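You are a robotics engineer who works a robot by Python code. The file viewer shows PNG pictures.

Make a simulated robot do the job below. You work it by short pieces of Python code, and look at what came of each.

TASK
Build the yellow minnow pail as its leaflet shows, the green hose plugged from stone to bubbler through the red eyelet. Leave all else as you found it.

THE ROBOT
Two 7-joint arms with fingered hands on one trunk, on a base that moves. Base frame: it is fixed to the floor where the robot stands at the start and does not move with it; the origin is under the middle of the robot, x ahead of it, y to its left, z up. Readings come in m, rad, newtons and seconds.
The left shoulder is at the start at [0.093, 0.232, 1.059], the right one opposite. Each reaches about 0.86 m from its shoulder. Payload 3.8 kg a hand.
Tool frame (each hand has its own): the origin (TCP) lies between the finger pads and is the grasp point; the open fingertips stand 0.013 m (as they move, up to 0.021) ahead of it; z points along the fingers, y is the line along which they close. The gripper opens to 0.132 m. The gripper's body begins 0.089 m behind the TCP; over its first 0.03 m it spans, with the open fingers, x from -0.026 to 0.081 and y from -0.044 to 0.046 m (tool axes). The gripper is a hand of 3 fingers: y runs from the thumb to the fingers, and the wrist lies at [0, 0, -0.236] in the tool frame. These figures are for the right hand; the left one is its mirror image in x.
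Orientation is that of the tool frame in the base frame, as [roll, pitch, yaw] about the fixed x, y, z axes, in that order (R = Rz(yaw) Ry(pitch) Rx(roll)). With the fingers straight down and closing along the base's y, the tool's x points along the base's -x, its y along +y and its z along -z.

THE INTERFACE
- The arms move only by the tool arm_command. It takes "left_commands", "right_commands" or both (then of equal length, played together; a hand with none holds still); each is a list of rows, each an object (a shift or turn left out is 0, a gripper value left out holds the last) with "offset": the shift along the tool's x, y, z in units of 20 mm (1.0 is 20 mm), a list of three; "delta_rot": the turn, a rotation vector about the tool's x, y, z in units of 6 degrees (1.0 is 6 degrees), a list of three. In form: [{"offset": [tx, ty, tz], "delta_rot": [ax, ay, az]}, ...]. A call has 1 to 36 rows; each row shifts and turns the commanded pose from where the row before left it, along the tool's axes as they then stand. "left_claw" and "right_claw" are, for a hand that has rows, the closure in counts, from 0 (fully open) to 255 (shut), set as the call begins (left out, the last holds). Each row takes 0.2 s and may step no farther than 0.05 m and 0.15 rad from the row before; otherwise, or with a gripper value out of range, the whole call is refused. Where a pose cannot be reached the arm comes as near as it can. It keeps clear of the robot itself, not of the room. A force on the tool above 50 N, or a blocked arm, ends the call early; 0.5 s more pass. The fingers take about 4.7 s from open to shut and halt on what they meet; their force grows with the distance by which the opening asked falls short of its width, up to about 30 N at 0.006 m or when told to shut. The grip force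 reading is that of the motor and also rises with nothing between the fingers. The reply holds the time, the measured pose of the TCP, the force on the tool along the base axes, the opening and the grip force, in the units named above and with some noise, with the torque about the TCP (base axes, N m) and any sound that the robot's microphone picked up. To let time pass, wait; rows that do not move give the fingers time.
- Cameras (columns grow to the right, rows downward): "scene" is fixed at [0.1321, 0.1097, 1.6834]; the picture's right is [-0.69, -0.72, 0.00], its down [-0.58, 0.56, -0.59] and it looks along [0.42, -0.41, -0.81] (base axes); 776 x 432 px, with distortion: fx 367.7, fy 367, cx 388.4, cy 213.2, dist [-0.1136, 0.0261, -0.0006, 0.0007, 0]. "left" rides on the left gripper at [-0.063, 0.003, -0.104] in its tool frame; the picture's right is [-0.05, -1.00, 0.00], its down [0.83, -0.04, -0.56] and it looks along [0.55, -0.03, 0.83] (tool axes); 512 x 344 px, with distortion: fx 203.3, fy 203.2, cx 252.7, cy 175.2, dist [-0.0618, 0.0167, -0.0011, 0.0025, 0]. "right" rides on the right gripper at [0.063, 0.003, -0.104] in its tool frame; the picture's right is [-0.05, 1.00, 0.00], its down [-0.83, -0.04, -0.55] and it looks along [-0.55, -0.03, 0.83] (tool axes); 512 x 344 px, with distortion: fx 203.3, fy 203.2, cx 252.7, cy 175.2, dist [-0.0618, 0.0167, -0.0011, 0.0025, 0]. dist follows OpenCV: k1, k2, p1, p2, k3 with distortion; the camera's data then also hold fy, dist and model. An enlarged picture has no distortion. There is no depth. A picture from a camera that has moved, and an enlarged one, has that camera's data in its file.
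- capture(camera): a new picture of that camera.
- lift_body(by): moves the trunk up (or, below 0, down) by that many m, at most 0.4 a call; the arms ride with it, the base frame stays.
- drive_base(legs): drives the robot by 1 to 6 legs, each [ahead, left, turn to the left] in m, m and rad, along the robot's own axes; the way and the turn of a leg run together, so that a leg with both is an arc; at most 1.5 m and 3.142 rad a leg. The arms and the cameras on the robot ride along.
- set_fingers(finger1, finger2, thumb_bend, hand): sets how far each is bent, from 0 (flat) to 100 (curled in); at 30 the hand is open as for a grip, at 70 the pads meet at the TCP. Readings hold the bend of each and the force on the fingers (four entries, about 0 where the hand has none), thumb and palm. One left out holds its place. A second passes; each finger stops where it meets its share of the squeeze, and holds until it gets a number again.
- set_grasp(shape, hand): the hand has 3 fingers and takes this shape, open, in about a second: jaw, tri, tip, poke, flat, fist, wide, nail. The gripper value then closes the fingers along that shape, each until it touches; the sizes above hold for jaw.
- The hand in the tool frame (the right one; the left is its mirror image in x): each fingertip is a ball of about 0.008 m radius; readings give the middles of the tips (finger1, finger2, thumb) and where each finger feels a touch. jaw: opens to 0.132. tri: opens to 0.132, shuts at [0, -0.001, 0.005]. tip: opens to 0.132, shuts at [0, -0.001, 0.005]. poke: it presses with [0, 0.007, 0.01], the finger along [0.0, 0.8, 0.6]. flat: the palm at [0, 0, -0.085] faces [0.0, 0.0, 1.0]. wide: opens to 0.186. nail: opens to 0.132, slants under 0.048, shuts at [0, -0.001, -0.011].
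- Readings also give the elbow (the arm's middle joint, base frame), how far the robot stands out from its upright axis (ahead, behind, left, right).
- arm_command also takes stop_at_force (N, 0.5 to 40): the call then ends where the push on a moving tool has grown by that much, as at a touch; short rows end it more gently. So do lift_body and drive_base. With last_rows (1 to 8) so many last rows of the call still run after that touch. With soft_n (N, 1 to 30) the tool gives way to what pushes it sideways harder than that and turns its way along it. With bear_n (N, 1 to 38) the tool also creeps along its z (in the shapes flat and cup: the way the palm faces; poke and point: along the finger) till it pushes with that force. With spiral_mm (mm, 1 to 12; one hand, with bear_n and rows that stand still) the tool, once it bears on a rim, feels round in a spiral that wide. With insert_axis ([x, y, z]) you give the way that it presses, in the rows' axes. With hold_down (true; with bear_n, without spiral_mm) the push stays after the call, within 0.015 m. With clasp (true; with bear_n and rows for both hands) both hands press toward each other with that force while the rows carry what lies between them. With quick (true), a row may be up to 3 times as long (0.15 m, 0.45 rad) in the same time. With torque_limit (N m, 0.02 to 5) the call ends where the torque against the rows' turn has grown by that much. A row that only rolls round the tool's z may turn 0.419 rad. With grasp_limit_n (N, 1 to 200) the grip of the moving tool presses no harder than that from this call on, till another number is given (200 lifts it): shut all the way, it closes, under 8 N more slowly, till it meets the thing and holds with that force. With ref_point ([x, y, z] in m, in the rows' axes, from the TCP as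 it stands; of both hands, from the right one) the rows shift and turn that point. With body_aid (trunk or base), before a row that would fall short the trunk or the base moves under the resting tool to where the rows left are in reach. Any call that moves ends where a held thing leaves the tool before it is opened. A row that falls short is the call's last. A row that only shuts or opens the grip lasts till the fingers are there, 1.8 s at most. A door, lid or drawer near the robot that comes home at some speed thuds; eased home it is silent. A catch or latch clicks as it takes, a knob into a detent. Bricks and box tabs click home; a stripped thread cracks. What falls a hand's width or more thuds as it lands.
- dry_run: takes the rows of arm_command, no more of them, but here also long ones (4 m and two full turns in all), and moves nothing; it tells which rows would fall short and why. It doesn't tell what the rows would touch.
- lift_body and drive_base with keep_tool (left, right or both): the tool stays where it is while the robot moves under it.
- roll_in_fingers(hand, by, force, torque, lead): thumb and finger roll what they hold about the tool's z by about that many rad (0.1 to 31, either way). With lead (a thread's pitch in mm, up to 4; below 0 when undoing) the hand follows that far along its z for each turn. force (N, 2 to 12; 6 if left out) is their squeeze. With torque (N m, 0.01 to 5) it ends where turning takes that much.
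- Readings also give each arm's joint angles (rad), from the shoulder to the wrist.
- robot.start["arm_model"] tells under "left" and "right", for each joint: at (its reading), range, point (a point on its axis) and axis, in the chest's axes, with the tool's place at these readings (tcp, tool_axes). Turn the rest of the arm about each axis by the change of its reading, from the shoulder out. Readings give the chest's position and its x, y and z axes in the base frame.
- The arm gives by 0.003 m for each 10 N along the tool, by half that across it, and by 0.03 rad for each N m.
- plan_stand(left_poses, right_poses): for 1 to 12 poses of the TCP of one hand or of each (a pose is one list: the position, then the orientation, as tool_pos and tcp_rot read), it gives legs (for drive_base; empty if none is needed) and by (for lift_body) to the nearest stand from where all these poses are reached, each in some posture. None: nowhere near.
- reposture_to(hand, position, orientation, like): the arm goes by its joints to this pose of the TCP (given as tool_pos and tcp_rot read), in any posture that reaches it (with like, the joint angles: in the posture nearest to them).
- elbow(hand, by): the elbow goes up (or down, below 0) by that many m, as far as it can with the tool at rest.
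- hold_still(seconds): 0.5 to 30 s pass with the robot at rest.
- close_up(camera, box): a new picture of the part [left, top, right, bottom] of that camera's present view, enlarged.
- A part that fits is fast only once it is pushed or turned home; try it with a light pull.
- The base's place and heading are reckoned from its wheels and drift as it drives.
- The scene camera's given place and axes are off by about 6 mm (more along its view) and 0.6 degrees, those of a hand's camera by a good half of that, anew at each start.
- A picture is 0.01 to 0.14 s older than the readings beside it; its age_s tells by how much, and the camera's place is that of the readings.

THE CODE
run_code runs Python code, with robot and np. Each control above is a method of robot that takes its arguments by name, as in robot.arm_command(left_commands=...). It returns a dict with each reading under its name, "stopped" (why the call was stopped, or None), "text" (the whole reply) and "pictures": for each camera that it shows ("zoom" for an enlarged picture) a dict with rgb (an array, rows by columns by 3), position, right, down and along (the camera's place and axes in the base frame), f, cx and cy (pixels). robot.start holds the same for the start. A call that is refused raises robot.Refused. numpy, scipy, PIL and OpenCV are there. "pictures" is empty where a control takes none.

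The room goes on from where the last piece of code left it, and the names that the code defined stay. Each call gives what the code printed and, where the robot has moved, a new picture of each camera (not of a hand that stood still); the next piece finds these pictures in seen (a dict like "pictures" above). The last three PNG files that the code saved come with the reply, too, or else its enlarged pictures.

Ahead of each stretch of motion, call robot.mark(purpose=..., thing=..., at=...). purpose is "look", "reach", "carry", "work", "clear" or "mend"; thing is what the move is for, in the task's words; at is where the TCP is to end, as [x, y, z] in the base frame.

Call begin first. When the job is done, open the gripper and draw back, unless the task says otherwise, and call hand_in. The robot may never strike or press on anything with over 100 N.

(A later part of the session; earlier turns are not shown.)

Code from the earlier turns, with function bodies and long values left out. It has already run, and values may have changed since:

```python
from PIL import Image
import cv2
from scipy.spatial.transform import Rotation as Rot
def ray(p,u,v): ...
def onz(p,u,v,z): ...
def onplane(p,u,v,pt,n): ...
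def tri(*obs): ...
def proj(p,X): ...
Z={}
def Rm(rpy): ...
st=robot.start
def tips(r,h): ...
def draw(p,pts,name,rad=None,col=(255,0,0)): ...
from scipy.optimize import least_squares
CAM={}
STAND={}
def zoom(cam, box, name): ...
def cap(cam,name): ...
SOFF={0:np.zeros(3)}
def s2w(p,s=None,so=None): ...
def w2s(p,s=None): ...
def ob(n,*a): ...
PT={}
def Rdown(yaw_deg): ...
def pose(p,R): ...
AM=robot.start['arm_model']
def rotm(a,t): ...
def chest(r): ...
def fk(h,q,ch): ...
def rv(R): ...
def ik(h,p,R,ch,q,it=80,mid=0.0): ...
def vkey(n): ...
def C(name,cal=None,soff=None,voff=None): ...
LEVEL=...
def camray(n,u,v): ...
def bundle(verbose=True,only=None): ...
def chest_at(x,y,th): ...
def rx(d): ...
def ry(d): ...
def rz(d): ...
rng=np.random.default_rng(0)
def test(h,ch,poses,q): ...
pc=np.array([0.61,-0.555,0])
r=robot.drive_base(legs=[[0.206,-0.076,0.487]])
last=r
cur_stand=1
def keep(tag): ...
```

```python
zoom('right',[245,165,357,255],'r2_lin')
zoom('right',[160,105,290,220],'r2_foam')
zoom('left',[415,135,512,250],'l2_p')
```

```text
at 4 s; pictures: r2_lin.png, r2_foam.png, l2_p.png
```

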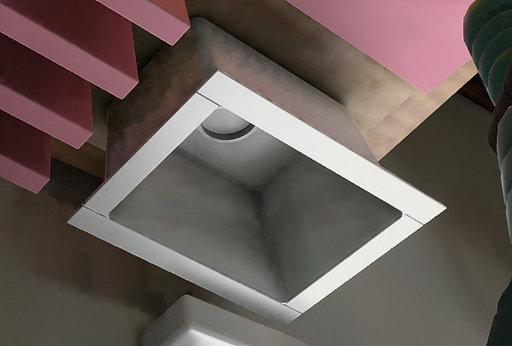

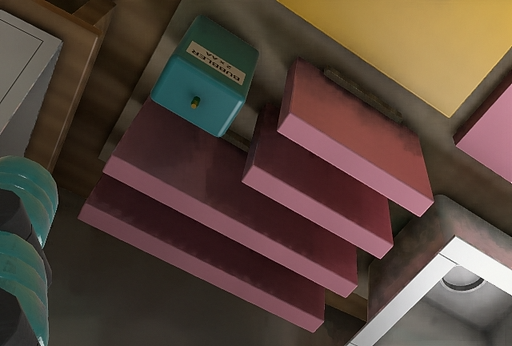

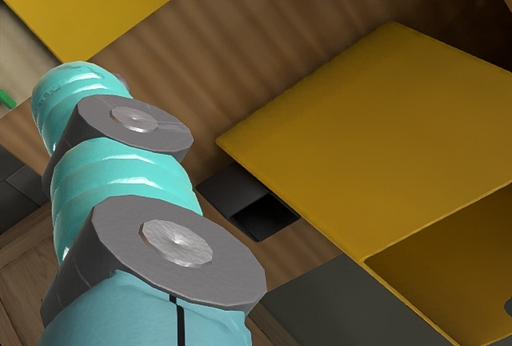

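```python
ob('flFL',('s2_fl',249,396),('l2_fl',79,50))
ob('flFR',('s2_fl',589,207),('l2_fl',288,287),('r2_fl',253,61))
ob('flBR',('s2_fl',490,22),('l2_fl',493,80),('r2_fl',108,221))
ob('flBL',('s2_fl',171,181),('r2_fl',272,329))
ob('hR',('s2_fl',421,172.5),('r2_fl',241.5,198),('l2_fl',315,100))
ob('hL',('s2_fl',335.5,217),('r2_fl',284.5,230))
ob('stnip',('s2_fl',540,274),('r2_fl',344,62),('l2_fl',220,292),('s1_stone',359,154))
ob('lidFL',('s2_lid',363,425),('r2_lid',411,189),('l2_lid',93,197))
ob('lidBL',('s2_lid',285,286),('r2_lid',288,331),('l2_lid',283,12))
ob('lidFR',('r2_lid',216,9));ob('lidBR',('r2_lid',108,207),('l2_lid',407,211))
ob('hoseL',('r2_fl',490,98),('l2_fl',30,208));ob('hoseLc',('r2_fl',469,78),('l2_fl',57,234))
ob('bubnip',('r2_foam',194,106))
ob('f1Rf',('r2_foam',290,113));ob('f1Rb',('r2_foam',277,130));ob('f2Rb',('r2_foam',242,180));ob('f3Rb',('r2_foam',103,171));ob('f4Rb',('r2_foam',78,218))
ob('f1Lb',('r2_foam',420,217));ob('f2Lb',('r2_foam',380,259));ob('f3Lb',('r2_foam',345,297));ob('f4Lb',('r2_foam',313,332))
ob('linBR',('r2_lin',67,223));ob('linFR',('r2_lin',218,70),('s_lin',578,209));ob('linFL',('r2_lin',447,207),('s_lin',219,371));ob('linBL',('r2_lin',286,325),('s_lin',157,183))
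bundle()
r2=C('r2_lin')
for z in (0.832,0.838):
    print('seat',[onz(r2,*uv,z) for uv in [(197,124),(226,143),(258,126),(201,122),(226,139),(254,123),(226,133)]])
```

```text
pFLt [ 0.5319 -0.4358  0.9962] [1.7 0.5 0.7]
pBLt [ 0.7036 -0.4497  0.9971] [0.3 0.4 0.7]
pFRt [ 0.5166 -0.6589  0.9967] [0.1 0.2]
kFLt [ 0.4866 -0.4551  0.8881] [1.6 0.3 1.1]
kFRt [ 0.48   -0.519   0.8902] [0.3 0.1 0.4]
bdFR [ 0.4341 -0.2139  0.828 ] [0.2 0.8 0.2 0.4]
bdFL [0.5176 0.2554 0.8275] [0.2 0.6]
lidFR [ 0.514  -0.2202  0.8438] [0.5 0.5 0.6 0.6]
lidBR [ 0.6891 -0.2508  0.8432] [0.  0.2 0.5 0.7 0.6]
hoseR [ 0.4549 -0.2076  0.835 ] [0.5 0.1 0.3 0.2]
hoseRc [ 0.4588 -0.181   0.8358] [0.  0.5 0.1 0.6]
hoseL [0.5272 0.2164 0.8357] [0.3 1.1 0.6 1. ]
hoseLc [0.5231 0.1907 0.8335] [0.4 0.5 0.5 0.7]
bubnip [ 0.7601 -0.2262  0.9398] [0.3 0.6 0.3 0.2]
lab1 [ 0.7374 -0.2442  0.9132] [0.3 0.1 0.7]
lab2 [ 0.745  -0.2013  0.9132] [0.2 0.4 0.7]
lab3 [ 0.7441 -0.201   0.8919] [0.4 0.5 0.2]
lab4 [ 0.7364 -0.244   0.8925] [0.4 0.7 0.2]
f1Rf [ 0.7381 -0.1653  0.9395] [0.4 0.2 0.9 0.3]
f1Rb [ 0.7539 -0.1684  0.9396] [0.4 0.4 0.5 0.2]
f2Rb [ 0.8021 -0.1771  0.9401] [0.1 0.6 0.1 0.3]
f3Rb [ 0.837  -0.2709  0.9397] [0.2 0.1 0.2 0.3]
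f4Rb [ 0.8863 -0.2796  0.9394] [0.  0.4 0.1 0.2]
f2Lb [ 0.825  -0.0517  0.9397] [0.8 0.2 0.7]
f3Lb [ 0.8748 -0.0593  0.939 ] [0.7 0.1 0.6]
f4Lb [ 0.9226 -0.0682  0.9399] [0.4 0.  0.4]
f1Lb [ 0.7761 -0.0428  0.9399] [0.5 0.2 0.4]
linBR [ 0.9354 -0.0395  0.9448] [0.3 0.4 0.6]
flFL [0.6233 0.2305 0.8453] [0.1 0.3 0.6 0.8]
flFR [0.5847 0.0188 0.8485] [0.8 0.2 1.1]
flBR [ 0.7492 -0.0107  0.8453] [0.2 0.1 0.4]
flBL [0.7848 0.2012 0.8469] [0.1 0.1]
hR [0.681  0.0829 0.8461] [0.2 0.3 0.6]
hL [0.6901 0.1378 0.8467] [0. 0.]
stnip [0.5564 0.0675 0.8714] [0.2 0.3 1.  0.1]
lidFL [0.5538 0.003  0.8443] [0.3 0.5 0.6]
lidBL [ 0.7289 -0.0279  0.8428] [0.5 0.2 0.5]
linFR [ 0.7778 -0.0111  0.9435] [0.7 0.7]
linFL [0.8142 0.1938 0.9443] [0.5 0.4]
linBL [0.9699 0.165  0.9454] [0.6 0.4]
Ks_rt(275, 228) [ 0.3045 -0.2536  1.0838] 0.7
Ks_rt(376, 305) [ 0.2807 -0.2541  1.0845] 1.5
Ks_lt(399, 285) [0.359  0.1079 1.104 ] 0.7
Ks_lt2(370, 255) [ 0.371  -0.0421  1.1047] 1.2
{'scene': array([ 0.0045,  0.0055,  0.0032,  0.0004, -0.0022, -0.003 ]), 'right': array([-0.001 ,  0.0008, -0.0037, -0.0012, -0.001 ,  0.0048]), 'left': array([-0.0015,  0.0002,  0.0017, -0.003 , -0.0028,  0.0001])} {0: array([0., 0., 0.]), 1: array([ 0.0026, -0.0027, -0.0015])} cost 26.091987013570986
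seat [array([0.8965, 0.0609, 0.832 ]), array([0.9045, 0.0936, 0.832 ]), array([0.8774, 0.108 , 0.832 ]), array([0.8933, 0.0628, 0.832 ]), array([0.9007, 0.0913, 0.832 ]), array([0.8761, 0.1032, 0.832 ]), array([0.895 , 0.0878, 0.832 ])]
seat [array([0.8925, 0.0576, 0.838 ]), array([0.9004, 0.0898, 0.838 ]), array([0.8736, 0.1041, 0.838 ]), array([0.8893, 0.0595, 0.838 ]), array([0.8966, 0.0876, 0.838 ]), array([0.8722, 0.0994, 0.838 ]), array([0.891 , 0.0842, 0.838 ])]
at 4 s; pictures: none, as the robot has not moved
```

```python
def Rs2w(): return rotm([0,0,1],SOFF[cur_stand][2])
def cur(h,r=None):
    r=r or last
    return s2w(r[h+'_tool_pos']),Rs2w()@Rm(r[h+'_tcp_rot'])
def slerp(R0,R1,t): return R0@Rot.from_rotvec(rv(R0.T@R1)*t).as_matrix()
def dense(wps,blend):
    # wps: list of (p,R); polyline with rounded corners
    def lerp(a,b,t): return (a[0]+(b[0]-a[0])*t,slerp(a[1],b[1],t))
    def L(a,b): return max(np.linalg.norm(b[0]-a[0]),0.1*np.linalg.norm(rv(a[1].T@b[1])),1e-9)
    out=[wps[0]];prev=wps[0]
    for i in range(1,len(wps)):
        if i<len(wps)-1:
            bl=blend[i-1] if hasattr(blend,'__len__') else blend
            a=lerp(wps[i],wps[i-1],min(0.5,bl/L(wps[i-1],wps[i])));b=lerp(wps[i],wps[i+1],min(0.5,bl/L(wps[i],wps[i+1])))
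            out+=[lerp(prev,a,t) for t in np.linspace(0,1,21)[1:]]
            out+=[lerp(lerp(a,wps[i],t),lerp(wps[i],b,t),t) for t in np.linspace(0,1,21)[1:]];prev=b
        else: out+=[lerp(prev,wps[i],t) for t in np.linspace(0,1,21)[1:]]
    return out
def sample(start,wps,v=0.04,w=0.125,blend=0.05,n=None):
    d=dense([start]+[(np.array(p,float),R) for p,R in wps],blend)
    s=np.r_[0,np.cumsum([max(np.linalg.norm(b[0]-a[0])/v,np.linalg.norm(rv(a[1].T@b[1]))/w,1e-9) for a,b in zip(d[:-1],d[1:])])]
    if n is None: n=int(np.ceil(s[-1]+(1.4 if s[-1]>2.6 else 0)))
    n=max(n,1);wt=np.ones(n)
    if n>=5: wt[[0,-1]]=0.45;wt[[1,-2]]=0.85
    ss=np.cumsum(wt)/wt.sum()*s[-1];out=[]
    for x in ss:
        i=min(np.searchsorted(s,x),len(s)-1);t=(x-s[i-1])/(s[i]-s[i-1])
        out.append((d[i-1][0]+(d[i][0]-d[i-1][0])*t,slerp(d[i-1][1],d[i][1],t)))
    return out
def torows(start,ps):
    rows=[];p,R=start
    for p1,R1 in ps:
        rows.append({'offset':[float(a) for a in R.T@(p1-p)/0.02],'delta_rot':[float(a) for a in rv(R.T@R1)/np.radians(6)]});p,R=p1,R1
    return rows
def show(r,hs):
    print('t',r['time'],'stopped:',r['stopped'])
    for h in hs:
        p,R=cur(h,r)
        print(h,'p',p,'F',r[h+'_wrist_force'],'T',r[h+'_wrist_torque'],'gap',r[h+'_finger_gap'],'grip',r[h+'_finger_force'],'bend',r[h+'_bend'],'ff',r[h+'_finger forces'],'\n  tips',r[h+'_fingertips'],'q',r[h+'_joint angles'],'elbow',r[h+'_elbow'])
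    known=('time','left_','right_','trunk','robot x','stands','chest')
    for l in r['text'].split('\n'):
        k=l.split(':')[0]
        if k not in st: print('  >',l)
GOAL={}
def go(h,wps,dry=False,claw=None,v=0.04,w=0.125,blend=0.05,n=None,still=0,start=None,**kw):
    global last
    s0=start or cur(h);ps=sample(s0,wps,v,w,blend,n);rows=torows(s0,ps)+[{'offset':[0,0,0]}]*still
    if dry:
        print(len(rows),'rows');print(robot.dry_run(**{h+'_commands':rows[:36]})['text']);return ps
    assert len(rows)<=36,len(rows)
    a={h+'_commands':rows}
    if claw is not None: a[h+'_claw']=claw
    r=robot.arm_command(**a,**kw);last=r;GOAL[h]=ps[-1];show(r,[h])
    p,R=cur(h);print('  err mm',1000*(p-ps[-1][0]),'deg',np.degrees(rv(R@ps[-1][1].T)))
    return r
hc=(PT['hL']+PT['hR'])/2
Rfl=Rdown(-10.1)@ry(12)@rz(-15)
print(Rfl, Rfl@np.array([-0.012,0.045,0]))
go('right',[(hc+[0,0,0.07],Rfl)],dry=True)
go('right',[(hc+[0,0,0.07],Rfl),(hc,Rfl),(hc+[0,0,0.2],Rfl),(pc+[0,0,1.05],rz(6)@Rfl),(pc+[0,0,0.84],rz(6)@Rfl)],dry=True,v=0.06);
```

```text
[[-0.9756 -0.0798 -0.2047]
 [-0.0891  0.9954  0.0365]
 [ 0.2008  0.0538 -0.9781]] [0.0081 0.0459 0.    ]
12 rows
right hand would fall short: row 8, 9, 10, 11, 12 (row 8: joint 1, 2 at its end (1 is at the shoulder); short by 0.035 m and 0.035 rad; another posture of the arm reaches the last pose; with body_aid the robot looks for a place from which the rows are in reach)
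right fingertips at the last pose, as now bent (base frame): [[0.665, 0.186, 0.917], [0.688, 0.188, 0.912], [0.689, 0.039, 0.908]]
27 rows
right hand would fall short: row 6, 7, 8, 9, 10, 11, 12, 13 (row 6: joint 1, 2 at its end (1 is at the shoulder); short by 0.055 m and 0.07 rad; another posture of the arm reaches the last pose; with body_aid the robot looks for a place from which the rows are in reach)
right fingertips at the last pose, as now bent (base frame): [[0.582, -0.482, 0.842], [0.605, -0.477, 0.837], [0.621, -0.626, 0.832]]
at 4 s; pictures: scene
```

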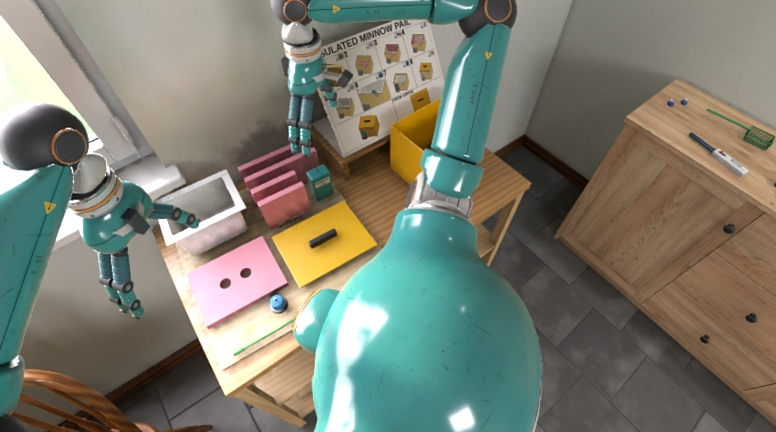

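```python
def chw(r=None):
    c=chest(r or last);return s2w(c[0]),Rs2w()@c[1]
def manifold(h,p,R,ch=None,N=60):
    ch=ch or chw();m=AM[h];out=[]
    for k in range(N):
        q,e=ik(h,np.array(p),R,ch,rng.uniform(m['rg'][:,0],m['rg'][:,1]),it=60)
        if e<3e-4: out.append(q)
    out.sort(key=lambda q:-min(np.min(q-m['rg'][:,0]),np.min(m['rg'][:,1]-q)))
    return out
def sim(h,q,wps,start,ch=None,verbose=True,mid=0.15):
    ch=ch or chw();s=start;worst=0;qs=[]
    for wp in wps:
        for p,R in sample(s,[wp],v=0.05,w=0.15):
            q,e=ik(h,p,R,ch,q,it=25,mid=mid*0.1);worst=max(worst,e)
        s=(np.array(wp[0],float),wp[1]);qs.append(q)
        if verbose: print('  ',np.round(s[0],3),np.round(q,2),round(worst,4),'elbow',np.round(fk(h,q,ch)[2][3],2))
    return qs,worst
for Rt in (Rfl,rz(180)@Rfl):
    ms=manifold('right',hc+[0,0,0.07],Rt)
    for q in ms[:14]: print(np.round(q,2),np.round(fk('right',q,chw())[2][3],2))
    q=[q for q in ms if q[2]<0 and q[1]<1.8 and q[4]<0][:1]
    if q: sim('right',q[0],[(hc,Rt),(hc+[0,0,0.2],Rt),(pc+[0,0,1.05],rz(6)@Rt),(pc+[0,0,0.84],rz(6)@Rt)],(hc+[0,0,0.07],Rt))
    print()
```

```text
[ 1.68  0.85 -1.45  1.51  1.86 -1.37 -0.21] [ 0.68 -0.19  1.2 ]
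[ 1.63  0.84 -1.38  1.51  1.82 -1.42 -0.2 ] [ 0.68 -0.19  1.19]
[ 2.03  0.79 -2.01  1.5   2.26 -1.06 -0.39] [ 0.66 -0.15  1.28]
[ 1.56  0.83 -1.27  1.5   1.75 -1.49 -0.18] [ 0.68 -0.19  1.17]
[ 2.15  0.72 -2.22  1.5   2.47 -0.96 -0.51] [ 0.64 -0.13  1.31]
[ 2.19  0.69 -2.29  1.5   2.55 -0.93 -0.56] [ 0.64 -0.12  1.32]
[ 2.03  0.79 -2.02  1.5  -0.87  1.05  2.75] [ 0.66 -0.15  1.29]
[ 1.22  0.59 -0.66  1.49  1.32 -1.92 -0.2 ] [ 0.65 -0.17  1.06]
[ 1.53  0.82 -1.23  1.5  -1.42  1.51  2.97] [ 0.68 -0.19  1.16]
[ 1.46  0.79 -1.1   1.5  -1.5   1.6   2.97] [ 0.68 -0.19  1.14]
[ 2.28 -0.37  2.49  1.49  1.37  1.43  1.41] [0.45 0.09 1.24]
[ 2.28 -0.38  2.49  1.49  1.37  1.44  1.41] [0.45 0.09 1.24]
[ 2.28 -0.38  2.49  1.49  1.38  1.44  1.41] [0.45 0.09 1.24]
[ 2.28 -0.38  2.48  1.49 -1.76 -1.44 -1.73] [0.45 0.09 1.24]
   [0.686 0.11  0.846] [ 1.91  0.72 -2.05  1.45 -0.91  0.95  2.74] 0.0 elbow [ 0.67 -0.14  1.25]
   [0.686 0.11  1.046] [ 2.23  0.87 -1.96  1.47 -0.75  1.3   2.74] 0.0 elbow [ 0.64 -0.17  1.35]
   [ 0.61  -0.555  1.05 ] [ 1.64  2.47 -1.64  1.64 -1.24  1.74  1.36] 0.0 elbow [ 0.36 -0.52  1.28]
   [ 0.61  -0.555  0.84 ] [ 1.4   2.17 -2.17  1.64 -1.06  0.95  1.28] 0.0 elbow [ 0.45 -0.51  1.28]

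[ 1.93  0.8  -1.76  1.78 -1.57  1.24  0.2 ] [ 0.67 -0.16  1.26]
[ 1.88  0.8  -1.69  1.78 -1.61  1.29  0.2 ] [ 0.67 -0.16  1.25]
[ 2.02  0.77 -1.88  1.78 -1.5   1.14  0.2 ] [ 0.66 -0.15  1.29]
[ 1.74  0.81 -1.51  1.78 -1.7   1.43  0.19] [ 0.68 -0.17  1.21]
[ 1.65  0.8  -1.39  1.78 -1.76  1.52  0.18] [ 0.68 -0.17  1.19]
[ 1.6   0.79 -1.32  1.78 -1.79  1.57  0.17] [ 0.68 -0.18  1.17]
[ 2.22  0.68 -2.16  1.77 -1.32  0.92  0.16] [ 0.63 -0.12  1.33]
[ 1.55  0.77 -1.25  1.78 -1.84  1.63  0.15] [ 0.68 -0.18  1.16]
[ 1.48  0.75 -1.15  1.77 -1.89  1.7   0.13] [ 0.68 -0.18  1.14]
[ 1.42  0.72 -1.07  1.77 -1.94  1.77  0.1 ] [ 0.67 -0.18  1.12]
[ 2.37  0.55 -2.39  1.76 -1.09  0.72  0.05] [ 0.59 -0.08  1.37]
[ 1.36  0.68 -0.98  1.77 -2.    1.83  0.07] [ 0.67 -0.17  1.1 ]
[ 1.34  0.67 -0.96  1.77 -2.02  1.85  0.07] [ 0.67 -0.17  1.09]
[ 1.33  0.66 -0.95  1.77 -2.03  1.86  0.06] [ 0.67 -0.17  1.09]
   [0.686 0.11  0.846] [ 1.8   0.73 -1.8   1.73 -1.7   1.17  0.25] 0.0 elbow [ 0.67 -0.14  1.22]
   [0.686 0.11  1.046] [ 2.09  0.89 -1.6   1.74 -1.37  1.46  0.08] 0.0 elbow [ 0.65 -0.18  1.32]
   [ 0.61  -0.555  1.05 ] [ 1.4   2.56 -1.61  1.74 -1.14  1.29 -1.81] 0.0472 elbow [ 0.34 -0.51  1.32]
   [ 0.61  -0.555  0.84 ] [ 0.62  2.27 -1.8   1.94 -0.22  0.19 -2.61] 0.0472 elbow [ 0.45 -0.48  1.34]
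at 4 s; pictures: none, as the robot has not moved
```

```python
ph=hc+np.array([0,-0.01,0.15])
q1,e=ik('right',ph,Rfl,chw(),[1.9,0.85,-1.65,1.5,-1.1,1.3,2.85]);print(q1,e)
q0=np.array(last['right_joint angles'])
for t in np.linspace(0,1,9):
    p,R,pts,ax=fk('right',q0+(q1-q0)*t,chw());print(np.round(p,3),np.round(R[:,2],2),np.round(pts[3],2),np.round(pts[5],2))
```

```text
[ 1.9411  0.9289 -1.6378  1.5379 -1.0443  1.3675  2.8838] 1.2284377444235822e-05
[ 0.624 -0.178  1.21 ] [ 0.  0. -1.] [ 0.44 -0.41  1.41] [ 0.62 -0.18  1.45]
[ 0.659 -0.194  1.196] [-0.03  0.2  -0.98] [ 0.46 -0.46  1.37] [ 0.66 -0.24  1.43]
[ 0.689 -0.189  1.168] [-0.08  0.36 -0.93] [ 0.5  -0.47  1.32] [ 0.71 -0.27  1.39]
[ 0.713 -0.16   1.133] [-0.16  0.45 -0.88] [ 0.54 -0.47  1.27] [ 0.75 -0.27  1.34]
[ 0.724 -0.11   1.097] [-0.25  0.48 -0.84] [ 0.59 -0.44  1.24] [ 0.78 -0.22  1.3 ]
[ 0.723 -0.049  1.065] [-0.33  0.44 -0.84] [ 0.63 -0.39  1.22] [ 0.8  -0.15  1.26]
[0.71  0.012 1.037] [-0.36  0.34 -0.87] [ 0.66 -0.33  1.23] [ 0.8  -0.07  1.24]
[0.694 0.064 1.014] [-0.33  0.2  -0.92] [ 0.67 -0.26  1.25] [0.77 0.02 1.23]
[0.686 0.1   0.996] [-0.2   0.04 -0.98] [ 0.67 -0.2   1.28] [0.73 0.09 1.23]
at 4 s; pictures: none, as the robot has not moved
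```

```python
def repost(h,p,R,like):
    global last
    ps=pose(w2s(p),Rs2w().T@R)
    r=robot.reposture_to(hand=h,position=ps[:3],orientation=ps[3:],like=[float(a) for a in like]);last=r;GOAL[h]=(np.array(p),R);show(r,[h]);return r
def mark(purpose,thing,at): robot.mark(purpose=purpose,thing=thing,at=[round(float(a),4) for a in w2s(at)])
mark('reach','pink floor foam',hc)
r=robot.set_grasp(shape='tip',hand='right');last=r;show(r,['right'])
repost('right',ph,Rfl,q1)
go('right',[(hc+[-0.005,0,0.055],Rfl)],claw=192,n=14);
```

```text
t 5.3 stopped: None
right p [ 0.6249 -0.1779  1.2099] F [0.3, 0.3, -0.4] T [0.0, 0.01, 0.02] gap 0.1318 grip 0.0 bend [30.0, 30.0, 30.0] ff [0.1, 0.0, 0.0, 0.1, 0.1, 0.1] 
  tips [[0.0119, 0.0741, 0.0045], [-0.0119, 0.0746, 0.0052], [-0.0001, -0.0753, 0.004]] q [0.471, 2.428, 0.138, 1.957, -0.634, 1.6, 2.058] elbow [0.441, -0.4123, 1.4127]
t 9.1 stopped: None
right p [0.685  0.1004 0.9969] F [0.3, 0.1, -1.1] T [0.01, -0.01, 0.0] gap 0.1318 grip 0.0 bend [30.0, 30.0, 30.0] ff [0.0, 0.0, 0.0, 0.1, 0.0, 0.0] 
  tips [[0.0119, 0.0741, 0.0045], [-0.0119, 0.0746, 0.0052], [-0.0001, -0.0753, 0.004]] q [1.929, 0.93, -1.62, 1.545, -1.058, 1.374, 2.894] elbow [0.6658, -0.195, 1.2722]
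t 12.4 stopped: None
right p [0.6814 0.1107 0.9014] F [0.3, -0.5, 1.1] T [0.01, -0.02, 0.02] gap 0.0321 grip 0.1 bend [60.0, 60.0, 61.0] ff [0.1, 0.1, 0.1, 0.0, 0.0, 0.0] 
  tips [[0.0124, 0.0243, 0.005], [-0.0119, 0.0243, 0.0056], [-0.001, -0.0245, 0.0043]] q [1.789, 0.841, -1.676, 1.522, -1.164, 1.218, 2.901] elbow [0.6747, -0.1749, 1.2231]
  > right joints allow a turn about the tool's z of: [0.698, -5.934]
  err mm [ 0.8546  0.3814 -0.0069] deg [ 0.1082 -0.1743  0.0408]
at 12 s; pictures: scene, right
```

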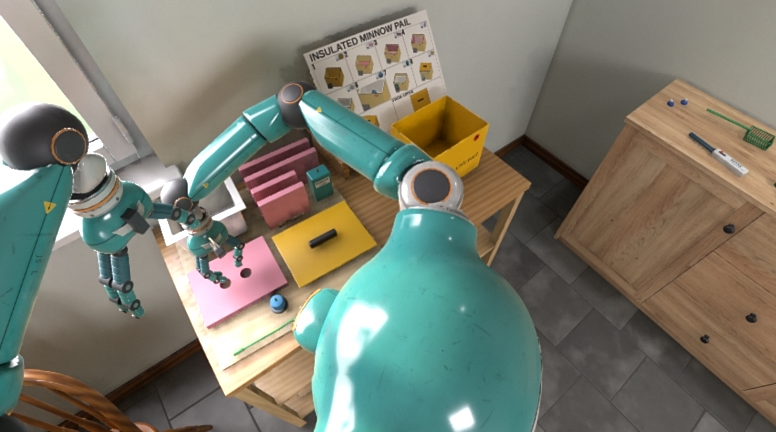

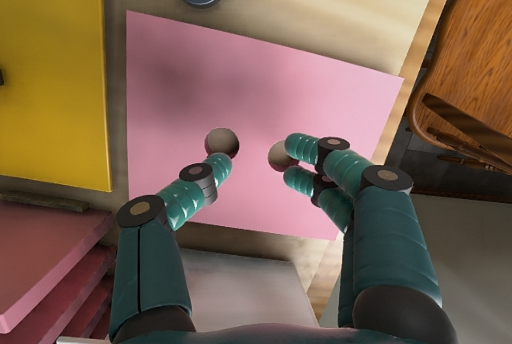

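```python
keep('3');r3=last
zoom('scene',[170,195,270,295],'s3_h')
zoom('right',[105,110,265,250],'r3_a')
zoom('right',[260,115,420,235],'r3_b')
```

```text
at 12 s; pictures: s3_h.png, r3_a.png, r3_b.png
```

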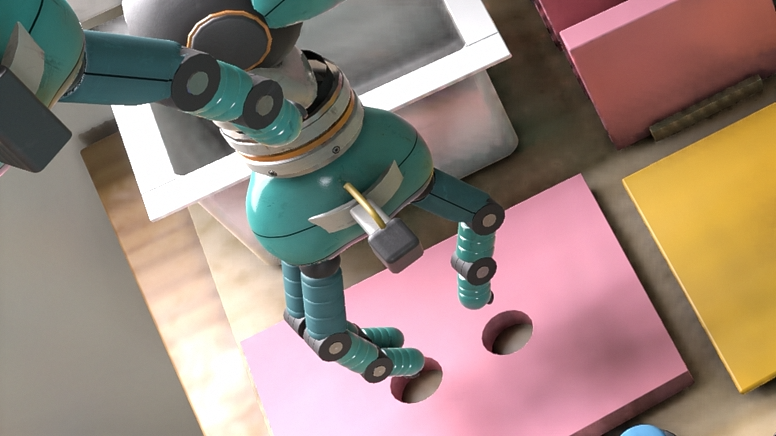

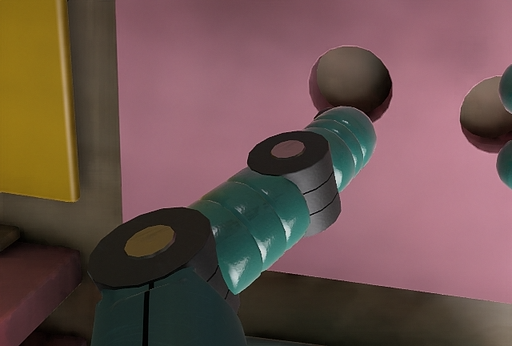

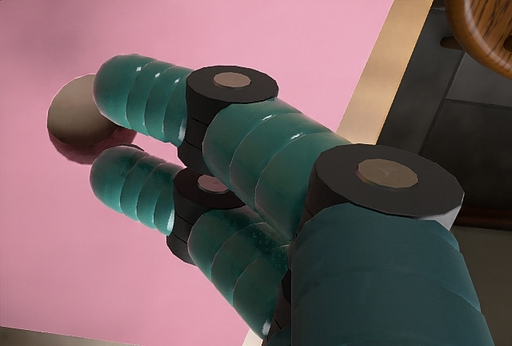

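```python
p3,R3=cur('right',r3)
def intool(X,pR): return pR[1].T@(np.array(X)-pR[0])
def ontoolx(n,u,v,x,pR): return intool(onplane(C(n),u,v,pR[0]+pR[1][:,0]*x,pR[1][:,0]),pR)
pr=(p3,R3)
for nm,a,b in [('thumb j1',('r3_a',150,241),('s3_h',489,220)),('thumb j2',('r3_a',288,149),('s3_h',483,272)),('f1 j1',('r3_b',388,173),('s3_h',336,349)),('f1 j2',('r3_b',232,79),('s3_h',380,371))]:
    X,e=tri((C(a[0]),*a[1:]),(C(b[0]),*b[1:]));print(nm,intool(X,pr),e)
print('thumb',ontoolx('r3_a',150,241,0.011,pr),ontoolx('r3_a',288,149,0.0095,pr),ontoolx('r3_a',346,133,-0.001,pr))
print('f1',ontoolx('r3_b',388,173,0.023,pr),ontoolx('r3_b',232,79,0.0215,pr),ontoolx('r3_b',132,90,0.0124,pr),ontoolx('r3_b',124,178,-0.0119,pr))
pr0=(np.array(st['right_tool_pos']),Rm(st['right_tcp_rot']))
print('open thumb',ontoolx('R0',120,216,0.011,pr0),ontoolx('R0',127,177,0.0095,pr0),'f1',ontoolx('R0',421,182,0.023,pr0),ontoolx('R0',397,143,0.0215,pr0))
print('camera body',[ontoolx('s3_h',u,v,0.075,pr) for u,v in [(368,243),(395,220),(421,243),(391,270)]])
print('holes',onz(C('r3_a'),350,86,0.846),PT['hR'])
zoom('scene',[215,260,250,295],'s3_t')
zoom('left',[250,0,400,60],'l3_h')
```

```text
thumb j1 [ 0.0071 -0.0517 -0.0421] [0.0008, 0.0008]
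thumb j2 [ 0.0045 -0.0352 -0.0098] [0.0004, 0.0004]
f1 j1 [ 0.0183  0.0492 -0.041 ] [0.001, 0.001]
f1 j2 [ 0.0176  0.039  -0.0083] [0.0007, 0.0007]
thumb [ 0.011  -0.0479 -0.0475] [ 0.0095 -0.0324 -0.0184] [-0.001  -0.0247  0.0055]
f1 [ 0.023   0.0437 -0.0492] [ 0.0215  0.0358 -0.0178] [ 0.0124  0.0227 -0.0014] [-0.0119  0.0232  0.0026]
open thumb [ 0.011  -0.0513 -0.0536] [ 0.0095 -0.0651 -0.0236] f1 [ 0.023   0.0547 -0.0565] [ 0.0215  0.0659 -0.0251]
camera body [array([ 0.075 ,  0.0138, -0.133 ]), array([ 0.075 , -0.0017, -0.1352]), array([ 0.075 , -0.0056, -0.1142]), array([ 0.075 ,  0.0122, -0.1112])]
holes [0.6821 0.0828 0.846 ] [0.681  0.0829 0.8461]
at 12 s; pictures: s3_t.png, l3_h.png
```

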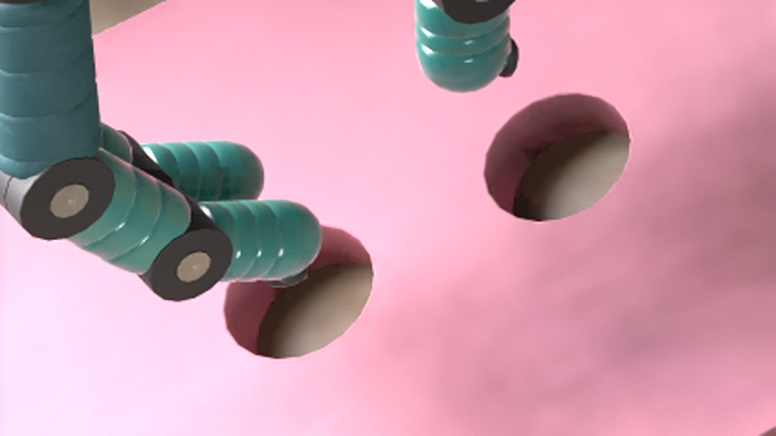

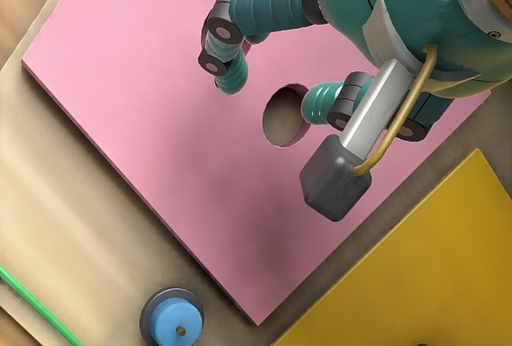

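```python
def fingers(h,**kw):
    global last
    r=robot.set_fingers(hand=h,**kw);last=r;show(r,[h]);return r
fingers('right',finger1=100)
zoom('scene',[195,235,265,295],'s4_t')
zoom('right',[170,90,420,260],'r4_a')
```

```text
t 13.7 stopped: None
right p [0.6814 0.1106 0.9013] F [0.4, -0.4, 0.4] T [0.03, 0.01, -0.01] gap 0.0153 grip 0.0 bend [90.0, 60.0, 60.0] ff [0.1, 0.1, 0.0, 0.0, 0.1, 0.0] 
  tips [[0.0132, -0.0207, -0.0235], [-0.0119, 0.0243, 0.0056], [-0.0004, -0.0263, 0.0037]] q [1.789, 0.841, -1.676, 1.524, -1.164, 1.218, 2.901] elbow [0.6747, -0.1749, 1.2231]
  > left_mean force: [-0.17, -0.19, -0.05]
  > right_mean force: [0.36, 0.09, -0.07]
at 14 s; pictures: scene, right, s4_t.png, r4_a.png
```

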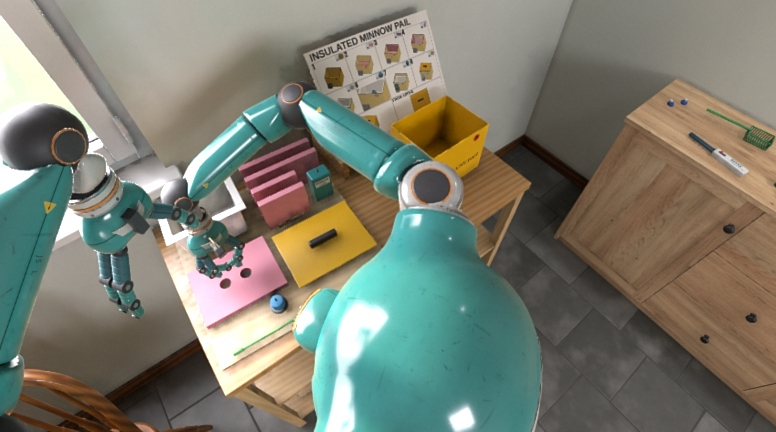

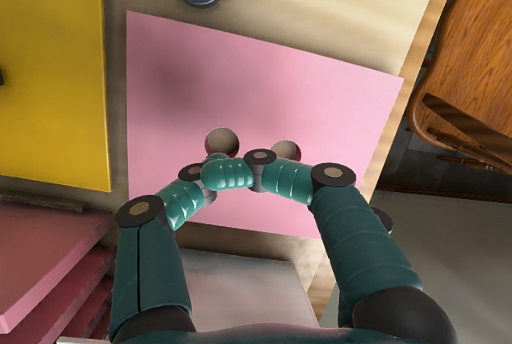

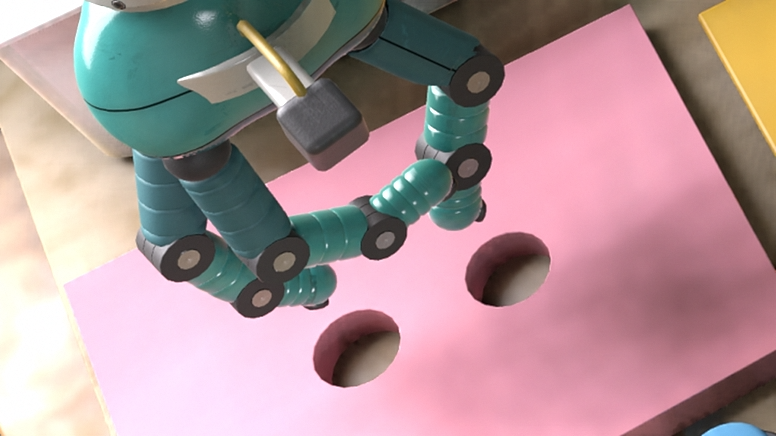

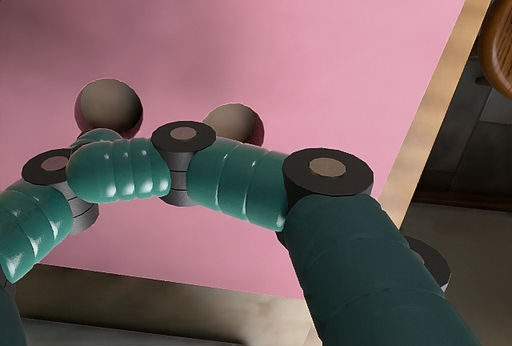

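```python
fingers('right',finger1=85)
tp=np.array(last['right_fingertips']);mid=(tp[1]+tp[2])/2;d=tp[1]-tp[2]
print(mid,np.linalg.norm(d),Rfl@d/np.linalg.norm(d),(PT['hL']-PT['hR'])/0.0557)
```

```text
t 14.6 stopped: None
right p [0.6814 0.1106 0.9013] F [-0.2, -0.9, -0.1] T [-0.01, 0.0, 0.0] gap 0.0118 grip 0.0 bend [85.0, 60.0, 61.0] ff [0.0, 0.0, 0.1, 0.0, 0.0, 0.1] 
  tips [[0.0114, -0.0153, -0.0165], [-0.0119, 0.0243, 0.0056], [0.0005, -0.0248, 0.0052]] q [1.789, 0.841, -1.676, 1.524, -1.164, 1.218, 2.901] elbow [0.6747, -0.1749, 1.2231]
  > left_mean force: [0.16, 0.08, 0.15]
  > right_mean force: [0.32, -0.09, -0.14]
[-0.0057 -0.0003  0.0054] 0.05064316340830221 [ 0.1598  0.9871 -0.0047] [0.1631 0.9847 0.0106]
at 15 s; pictures: scene, right
```

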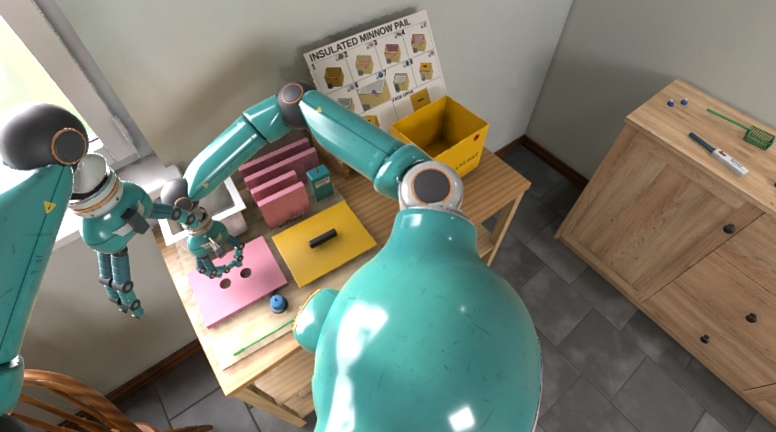

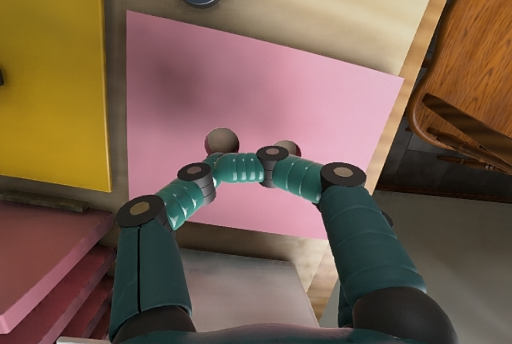

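```python
ob('flFR',('R3',126,11));ob('flFL',('R3',404.5,78.5));ob('hR',('r3_a',350,86),('s3_t',557,157));ob('hL',('s4_t',356.5,348))
LEVEL.append(['flFL','flFR','flBR','flBL','hR','hL']);LEVEL.append(['lidFL','lidBL','lidFR','lidBR']);LEVEL.append(['linFL','linBL','linFR','linBR'])
bundle(only=['flFL','flFR','flBR','flBL','hR','hL'])
hc=(PT['hL']+PT['hR'])/2
tgt=hc+[0,0,-0.007]-Rfl@mid
mark('reach','pink floor foam',tgt)
go('right',[(tgt+[0,0,0.02],Rfl),(tgt,Rfl)],v=0.01,stop_at_force=4,start=GOAL['right'],grasp_limit_n=12)
zoom('scene',[200,245,270,300],'s5_t')
zoom('left',[270,0,380,60],'l5_h')
```

```text
flFL [0.6242 0.2305 0.8447] [0.1 0.4 0.6 0.5 0.8]
flFR [0.586  0.0185 0.8463] [0.7 1.1 1.2 1.5]
flBR [ 0.7498 -0.0113  0.8446] [0.3 0.1 0.3]
flBL [0.7862 0.201  0.8456] [0. 0.]
hR [0.6816 0.0828 0.8453] [0.1 0.2 0.8 0.1 0.1]
hL [0.6913 0.1377 0.8454] [0.1 0.2 0.1]
{'scene': array([ 0.0047,  0.0048,  0.0032, -0.0004, -0.0021, -0.0018]), 'right': array([-0.0011,  0.0002, -0.0033, -0.0015, -0.0019,  0.0058]), 'left': array([-0.0016, -0.0003,  0.0026, -0.0014, -0.0026,  0.0027])} {0: array([0., 0., 0.]), 1: array([ 0.0024, -0.0024, -0.002 ])} cost 32.570109373654304
t 17.2 stopped: None
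right p [0.6837 0.11   0.8455] F [0.4, 0.2, 1.5] T [-0.06, 0.04, -0.01] gap 0.0118 grip 0.7 bend [85.0, 60.0, 61.0] ff [0.0, 0.0, 0.0, 0.0, 1.2, 0.0] 
  tips [[0.0114, -0.0153, -0.0165], [-0.0119, 0.0243, 0.0056], [0.0001, -0.0253, 0.0038]] q [1.702, 0.787, -1.707, 1.471, -1.22, 1.14, 2.88] elbow [0.6788, -0.1651, 1.1956]
  > right_touch: [-, -, [-0.0052, -0.0283, 0.0155]]
  > right joints allow a turn about the tool's z of: [0.175, -5.934]
  err mm [1.7697 0.2544 0.6829] deg [-0.0141 -0.0705  0.1461]
at 17 s; pictures: scene, right, s5_t.png, l5_h.png
```

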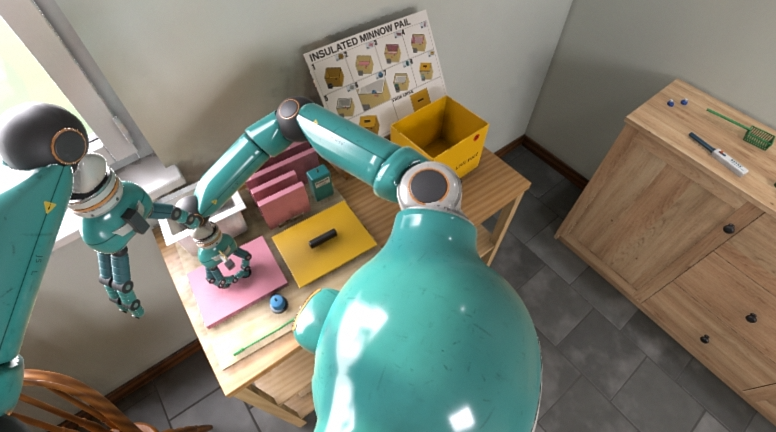

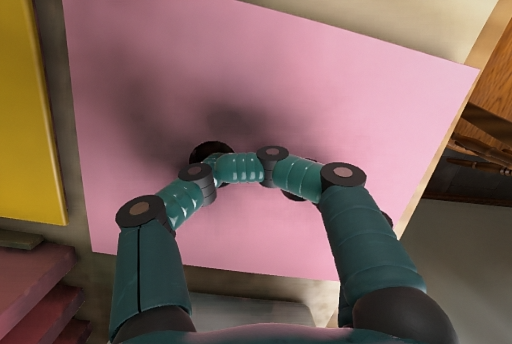

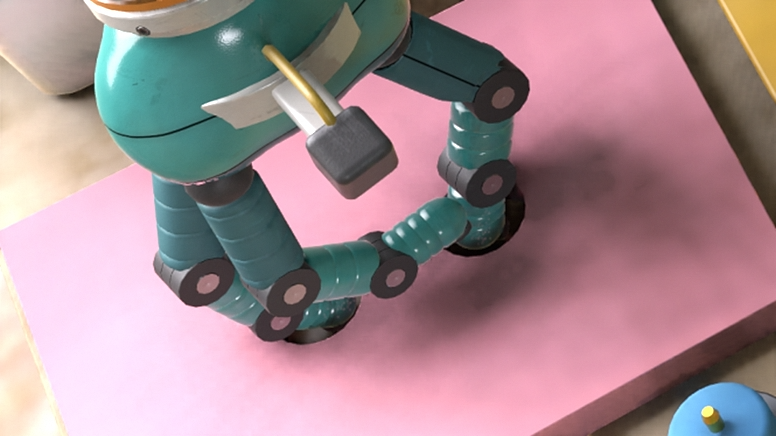

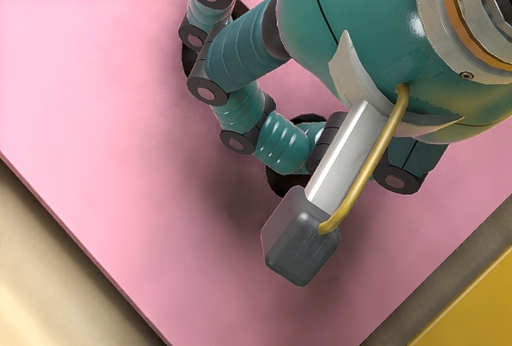

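```python
fingers('right',finger2=68,thumb_bend=68)
```

```text
t 18.5 stopped: None
right p [0.6834 0.111  0.8457] F [1.0, 0.9, 5.8] T [-0.15, -0.07, 0.04] gap 0.0122 grip 5.4 bend [85.0, 65.0, 64.0] ff [0.1, 3.2, 0.0, 0.0, 7.8, 0.1] 
  tips [[0.0114, -0.0153, -0.0165], [-0.0126, 0.0146, 0.0078], [0.0001, -0.0227, 0.0062]] q [1.705, 0.785, -1.707, 1.471, -1.218, 1.143, 2.882] elbow [0.6779, -0.1635, 1.1969]
  > left_mean force: [-0.06, -0.34, 0.06]
  > right_mean force: [0.19, -0.65, 3.88]
  > right_touch: [-, [-0.0097, 0.0093, 0.007], [-0.0042, -0.0224, 0.012]]
at 18 s; pictures: scene
```

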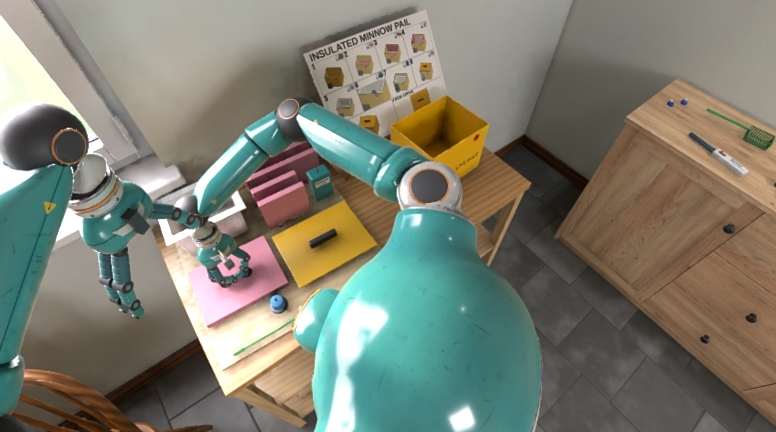

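```python
mark('carry','pink floor foam',[0.605,-0.555,0.845])
p,R=cur('right')
go('right',[(p+[0,0,0.05],R)],v=0.012)
zoom('scene',[175,215,295,335],'s6')
```

```text
t 20.2 stopped: None
right p [0.6822 0.1091 0.8948] F [-0.1, 0.6, 0.2] T [0.01, 0.03, -0.01] gap 0.0138 grip 3.4 bend [85.0, 67.0, 64.0] ff [0.1, 3.8, 0.0, 0.1, 3.9, 0.0] 
  tips [[0.0114, -0.0153, -0.0165], [-0.0122, 0.0113, 0.0059], [0.0008, -0.0255, 0.0072]] q [1.775, 0.84, -1.674, 1.522, -1.175, 1.211, 2.899] elbow [0.6763, -0.1738, 1.2215]
  > right_touch: [-, [-0.0097, 0.0071, 0.0057], [-0.0018, -0.0183, 0.0063]]
  > right joints allow a turn about the tool's z of: [0.698, -5.934]
  err mm [-1.2038 -1.8976 -0.9   ] deg [ 0.3913  0.0363 -0.1947]
at 20 s; pictures: scene, right, s6.png
```

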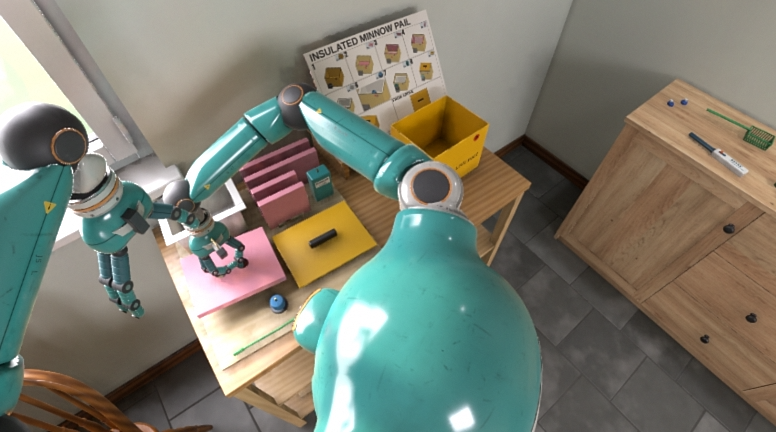

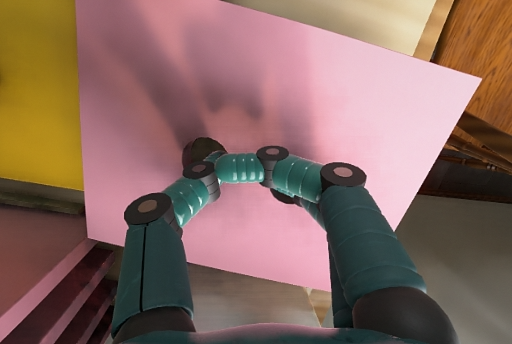

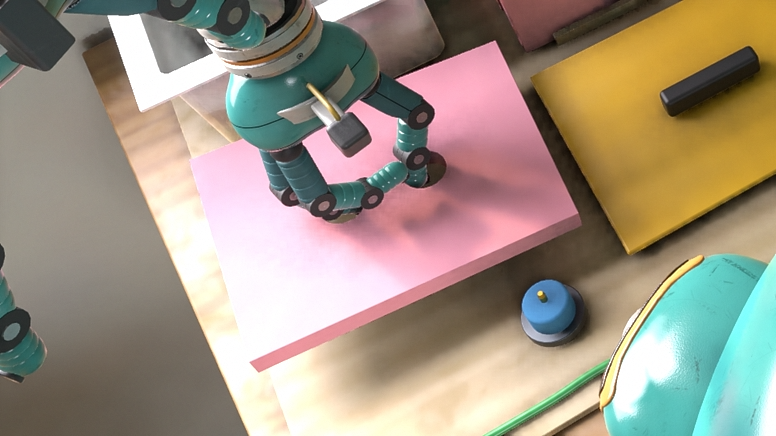

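```python
keep('6')
def fitpose(pts,edges,p0,R0,free=(0,1,2,3,4,5),verbose=True):
    cs={n:C(n) for n in set([a[0] for a in pts]+[a[0] for a in edges])}
    rp=[ray(cs[n],*uv) for n,uv,X in pts];re=[ray(cs[n],*uv) for n,uv,A,B in edges]
    def un(y):
        x=np.zeros(6);x[list(free)]=y;return p0+x[:3],Rot.from_rotvec(x[3:]).as_matrix()@R0
    def res(y):
        p,R=un(y);r=[]
        for (o,d),(n,uv,X) in zip(rp,pts):
            v=p+R@np.array(X)-o;r+=list(v-d*(v@d))
        for (o,d),(n,uv,A,B) in zip(re,edges):
            nn=np.cross(d,R@(np.array(B)-np.array(A)));nn/=np.linalg.norm(nn);r.append((p+R@np.array(A)-o)@nn)
        return np.array(r)*1000
    s=least_squares(res,np.zeros(len(free)),x_scale=0.01,loss='soft_l1',f_scale=0.7)
    p,R=un(s.x)
    if verbose: print('pose',p,'rpy',Rot.from_matrix(R).as_euler('xyz',degrees=True),'rms',np.sqrt(np.mean(s.fun**2)),'max',np.abs(s.fun).max())
    return p,R
from scipy.ndimage import map_coordinates, gaussian_filter
def edgepts(name,p,R,A,B,t0=0.05,t1=0.95,N=15,W=5,thr=6):
    c=C(name);im=gaussian_filter(c['rgb'].astype(float),(0.7,0.7,0));A=np.array(A,float);B=np.array(B,float);out=[];H,Wd=im.shape[:2]
    for t in np.linspace(t0,t1,N):
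        X=A+(B-A)*t;a=proj(c,p+R@X);b=proj(c,p+R@(X+(B-A)*0.01));d=(b-a)/np.linalg.norm(b-a);nn=np.array([-d[1],d[0]])
        if (p+R@X-c['position'])@c['along']<0.02 or not(W+1<a[0]<Wd-W-2 and W+1<a[1]<H-W-2): continue
        s=np.arange(-W,W+0.01,0.25);pr=0
        for k in(-1,0,1):
            q=a+k*d+s[:,None]*nn;pr=pr+np.stack([map_coordinates(im[:,:,j],[q[:,1],q[:,0]],order=1) for j in range(3)],1)/3
        g=np.linalg.norm(gaussian_filter(np.gradient(pr,axis=0),(2,0)),axis=1)*4;i=g.argmax()
        if g[i]>thr and 0<i<len(s)-1: out.append((name,tuple(a+s[i]*nn),A,B))
    return out
def boxc(a,b,z=0): return dict(FL=(-a/2,b/2,z),FR=(-a/2,-b/2,z),BL=(a/2,b/2,z),BR=(a/2,-b/2,z))
def overlay(name,segs,out,pts=(),scale=2):
    c=C(name);im=cv2.resize(np.ascontiguousarray(c['rgb']),None,fx=scale,fy=scale,interpolation=cv2.INTER_CUBIC)
    for A,B in segs:
        q=np.array([(proj(c,A+(B-A)*t)+0.5)*scale-0.5 for t in np.linspace(0,1,20) if (A+(B-A)*t-c['position'])@c['along']>0.02])
        if len(q)>1: cv2.polylines(im,[np.round(np.clip(q,-5000,5000)*16).astype(np.int32)],False,(0,60,255),1,cv2.LINE_AA,4)
    for e in pts:
        if e[0]==name: cv2.circle(im,tuple(int(round((a+0.5)*scale-0.5)) for a in e[1]),2,(255,255,255),-1)
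    Image.fromarray(im).save(out+'.png')
def rect(p,R,m): return [(p+R@np.array(m[a]),p+R@np.array(m[b])) for a,b in(('FL','FR'),('FR','BR'),('BR','BL'),('BL','FL'))]
print([np.linalg.norm(PT['fl'+a]-PT['fl'+b]) for a,b in(('FL','FR'),('FR','BR'),('BR','BL'),('BL','FL'))])
mf=boxc(0.1655,0.2155)
pf,Rf=fitpose([('s6',(251,361),mf['FL']),('s6',(578,213),mf['FR']),('s6',(496,40),mf['BR']),('s6',(190,160),mf['BL']),('R6',(482,78),mf['FL']),('R6',(86.5,238),mf['BR'])],[('R6',(74.5,2),mf['FR'],mf['BR']),('R6',(330,291),mf['BL'],mf['BR']),('R6',(222,0),mf['FL'],mf['FR'])],hc+[0,0,0.05],rz(-10))
p,R=cur('right');print(intool(pf,(p,R)))
```

```text
[np.float64(0.21543645315122906), np.float64(0.16650525329308036), np.float64(0.2153357141028455), np.float64(0.16462142561155885)]
pose [0.6864 0.1032 0.8933] rpy [  4.8259  -0.9201 -12.5524] rms 0.5540599588051353 max 1.1484628251939437
[-0.0038 -0.0063  0.0004]
at 20 s; pictures: none, as the robot has not moved
```

```python
def grasp_rel(h,po,Ro):
    p,R=cur(h);return R.T@(po-p),R.T@Ro
def tool_for(G,po,Ro):
    R=Ro@G[1].T;return np.array(po,float)-R@G[0],R
G=grasp_rel('right',pf,Rf)
wps=[tool_for(G,[0.675,0.09,1.02],rz(-10)),tool_for(G,[0.615,-0.42,1.055],rz(-4.4))]
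go('right',wps+[tool_for(G,[0.61,-0.554,1.04],rz(-4.4)),tool_for(G,[0.61,-0.554,0.842],rz(-4.4))],dry=True,v=0.035,blend=0.06)
go('right',wps,v=0.035,blend=0.06);
```

```text
29 rows
every row is in reach
right fingertips at the last pose, as now bent (base frame): [[0.597, -0.561, 0.863], [0.609, -0.531, 0.836], [0.605, -0.57, 0.837]]
t 24.8 stopped: None
right p [ 0.6081 -0.4131  1.0577] F [-0.7, -1.3, -0.1] T [-0.02, 0.03, -0.01] gap 0.0137 grip 3.8 bend [85.0, 67.0, 64.0] ff [0.1, 3.9, 0.0, 0.0, 3.8, 0.0] 
  tips [[0.0114, -0.0153, -0.0165], [-0.0122, 0.0113, 0.0059], [0.0008, -0.0255, 0.0072]] q [1.716, 2.386, -1.508, 2.065, -1.187, 1.806, 1.888] elbow [0.3895, -0.5204, 1.2774]
  > right_touch: [-, [-0.0103, 0.0069, 0.0062], [-0.002, -0.0179, 0.006]]
  > right joints allow a turn about the tool's z of: [1.047, -4.887]
  err mm [-2.0299  1.5029  1.4907] deg [ 0.0044  0.3306 -0.1097]
at 25 s; pictures: scene, right
```

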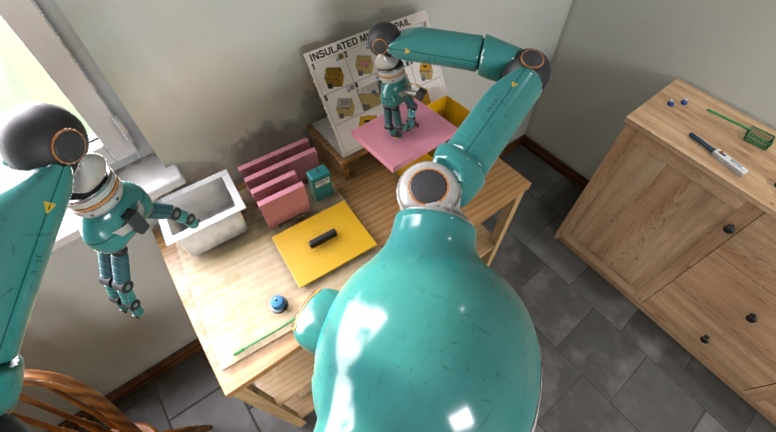

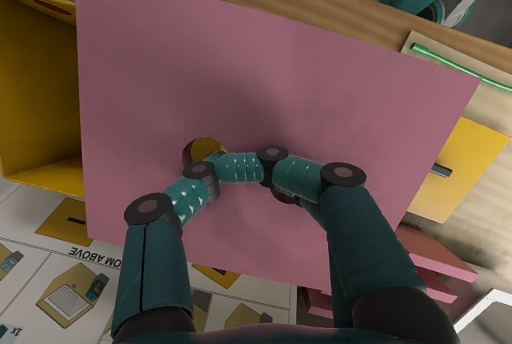

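```python
keep('7')
zoom('scene',[345,90,480,180],'s7')
zoom('right',[0,130,110,250],'r7a')
zoom('right',[0,0,100,60],'r7b')
```

```text
at 25 s; pictures: s7.png, r7a.png, r7b.png
```

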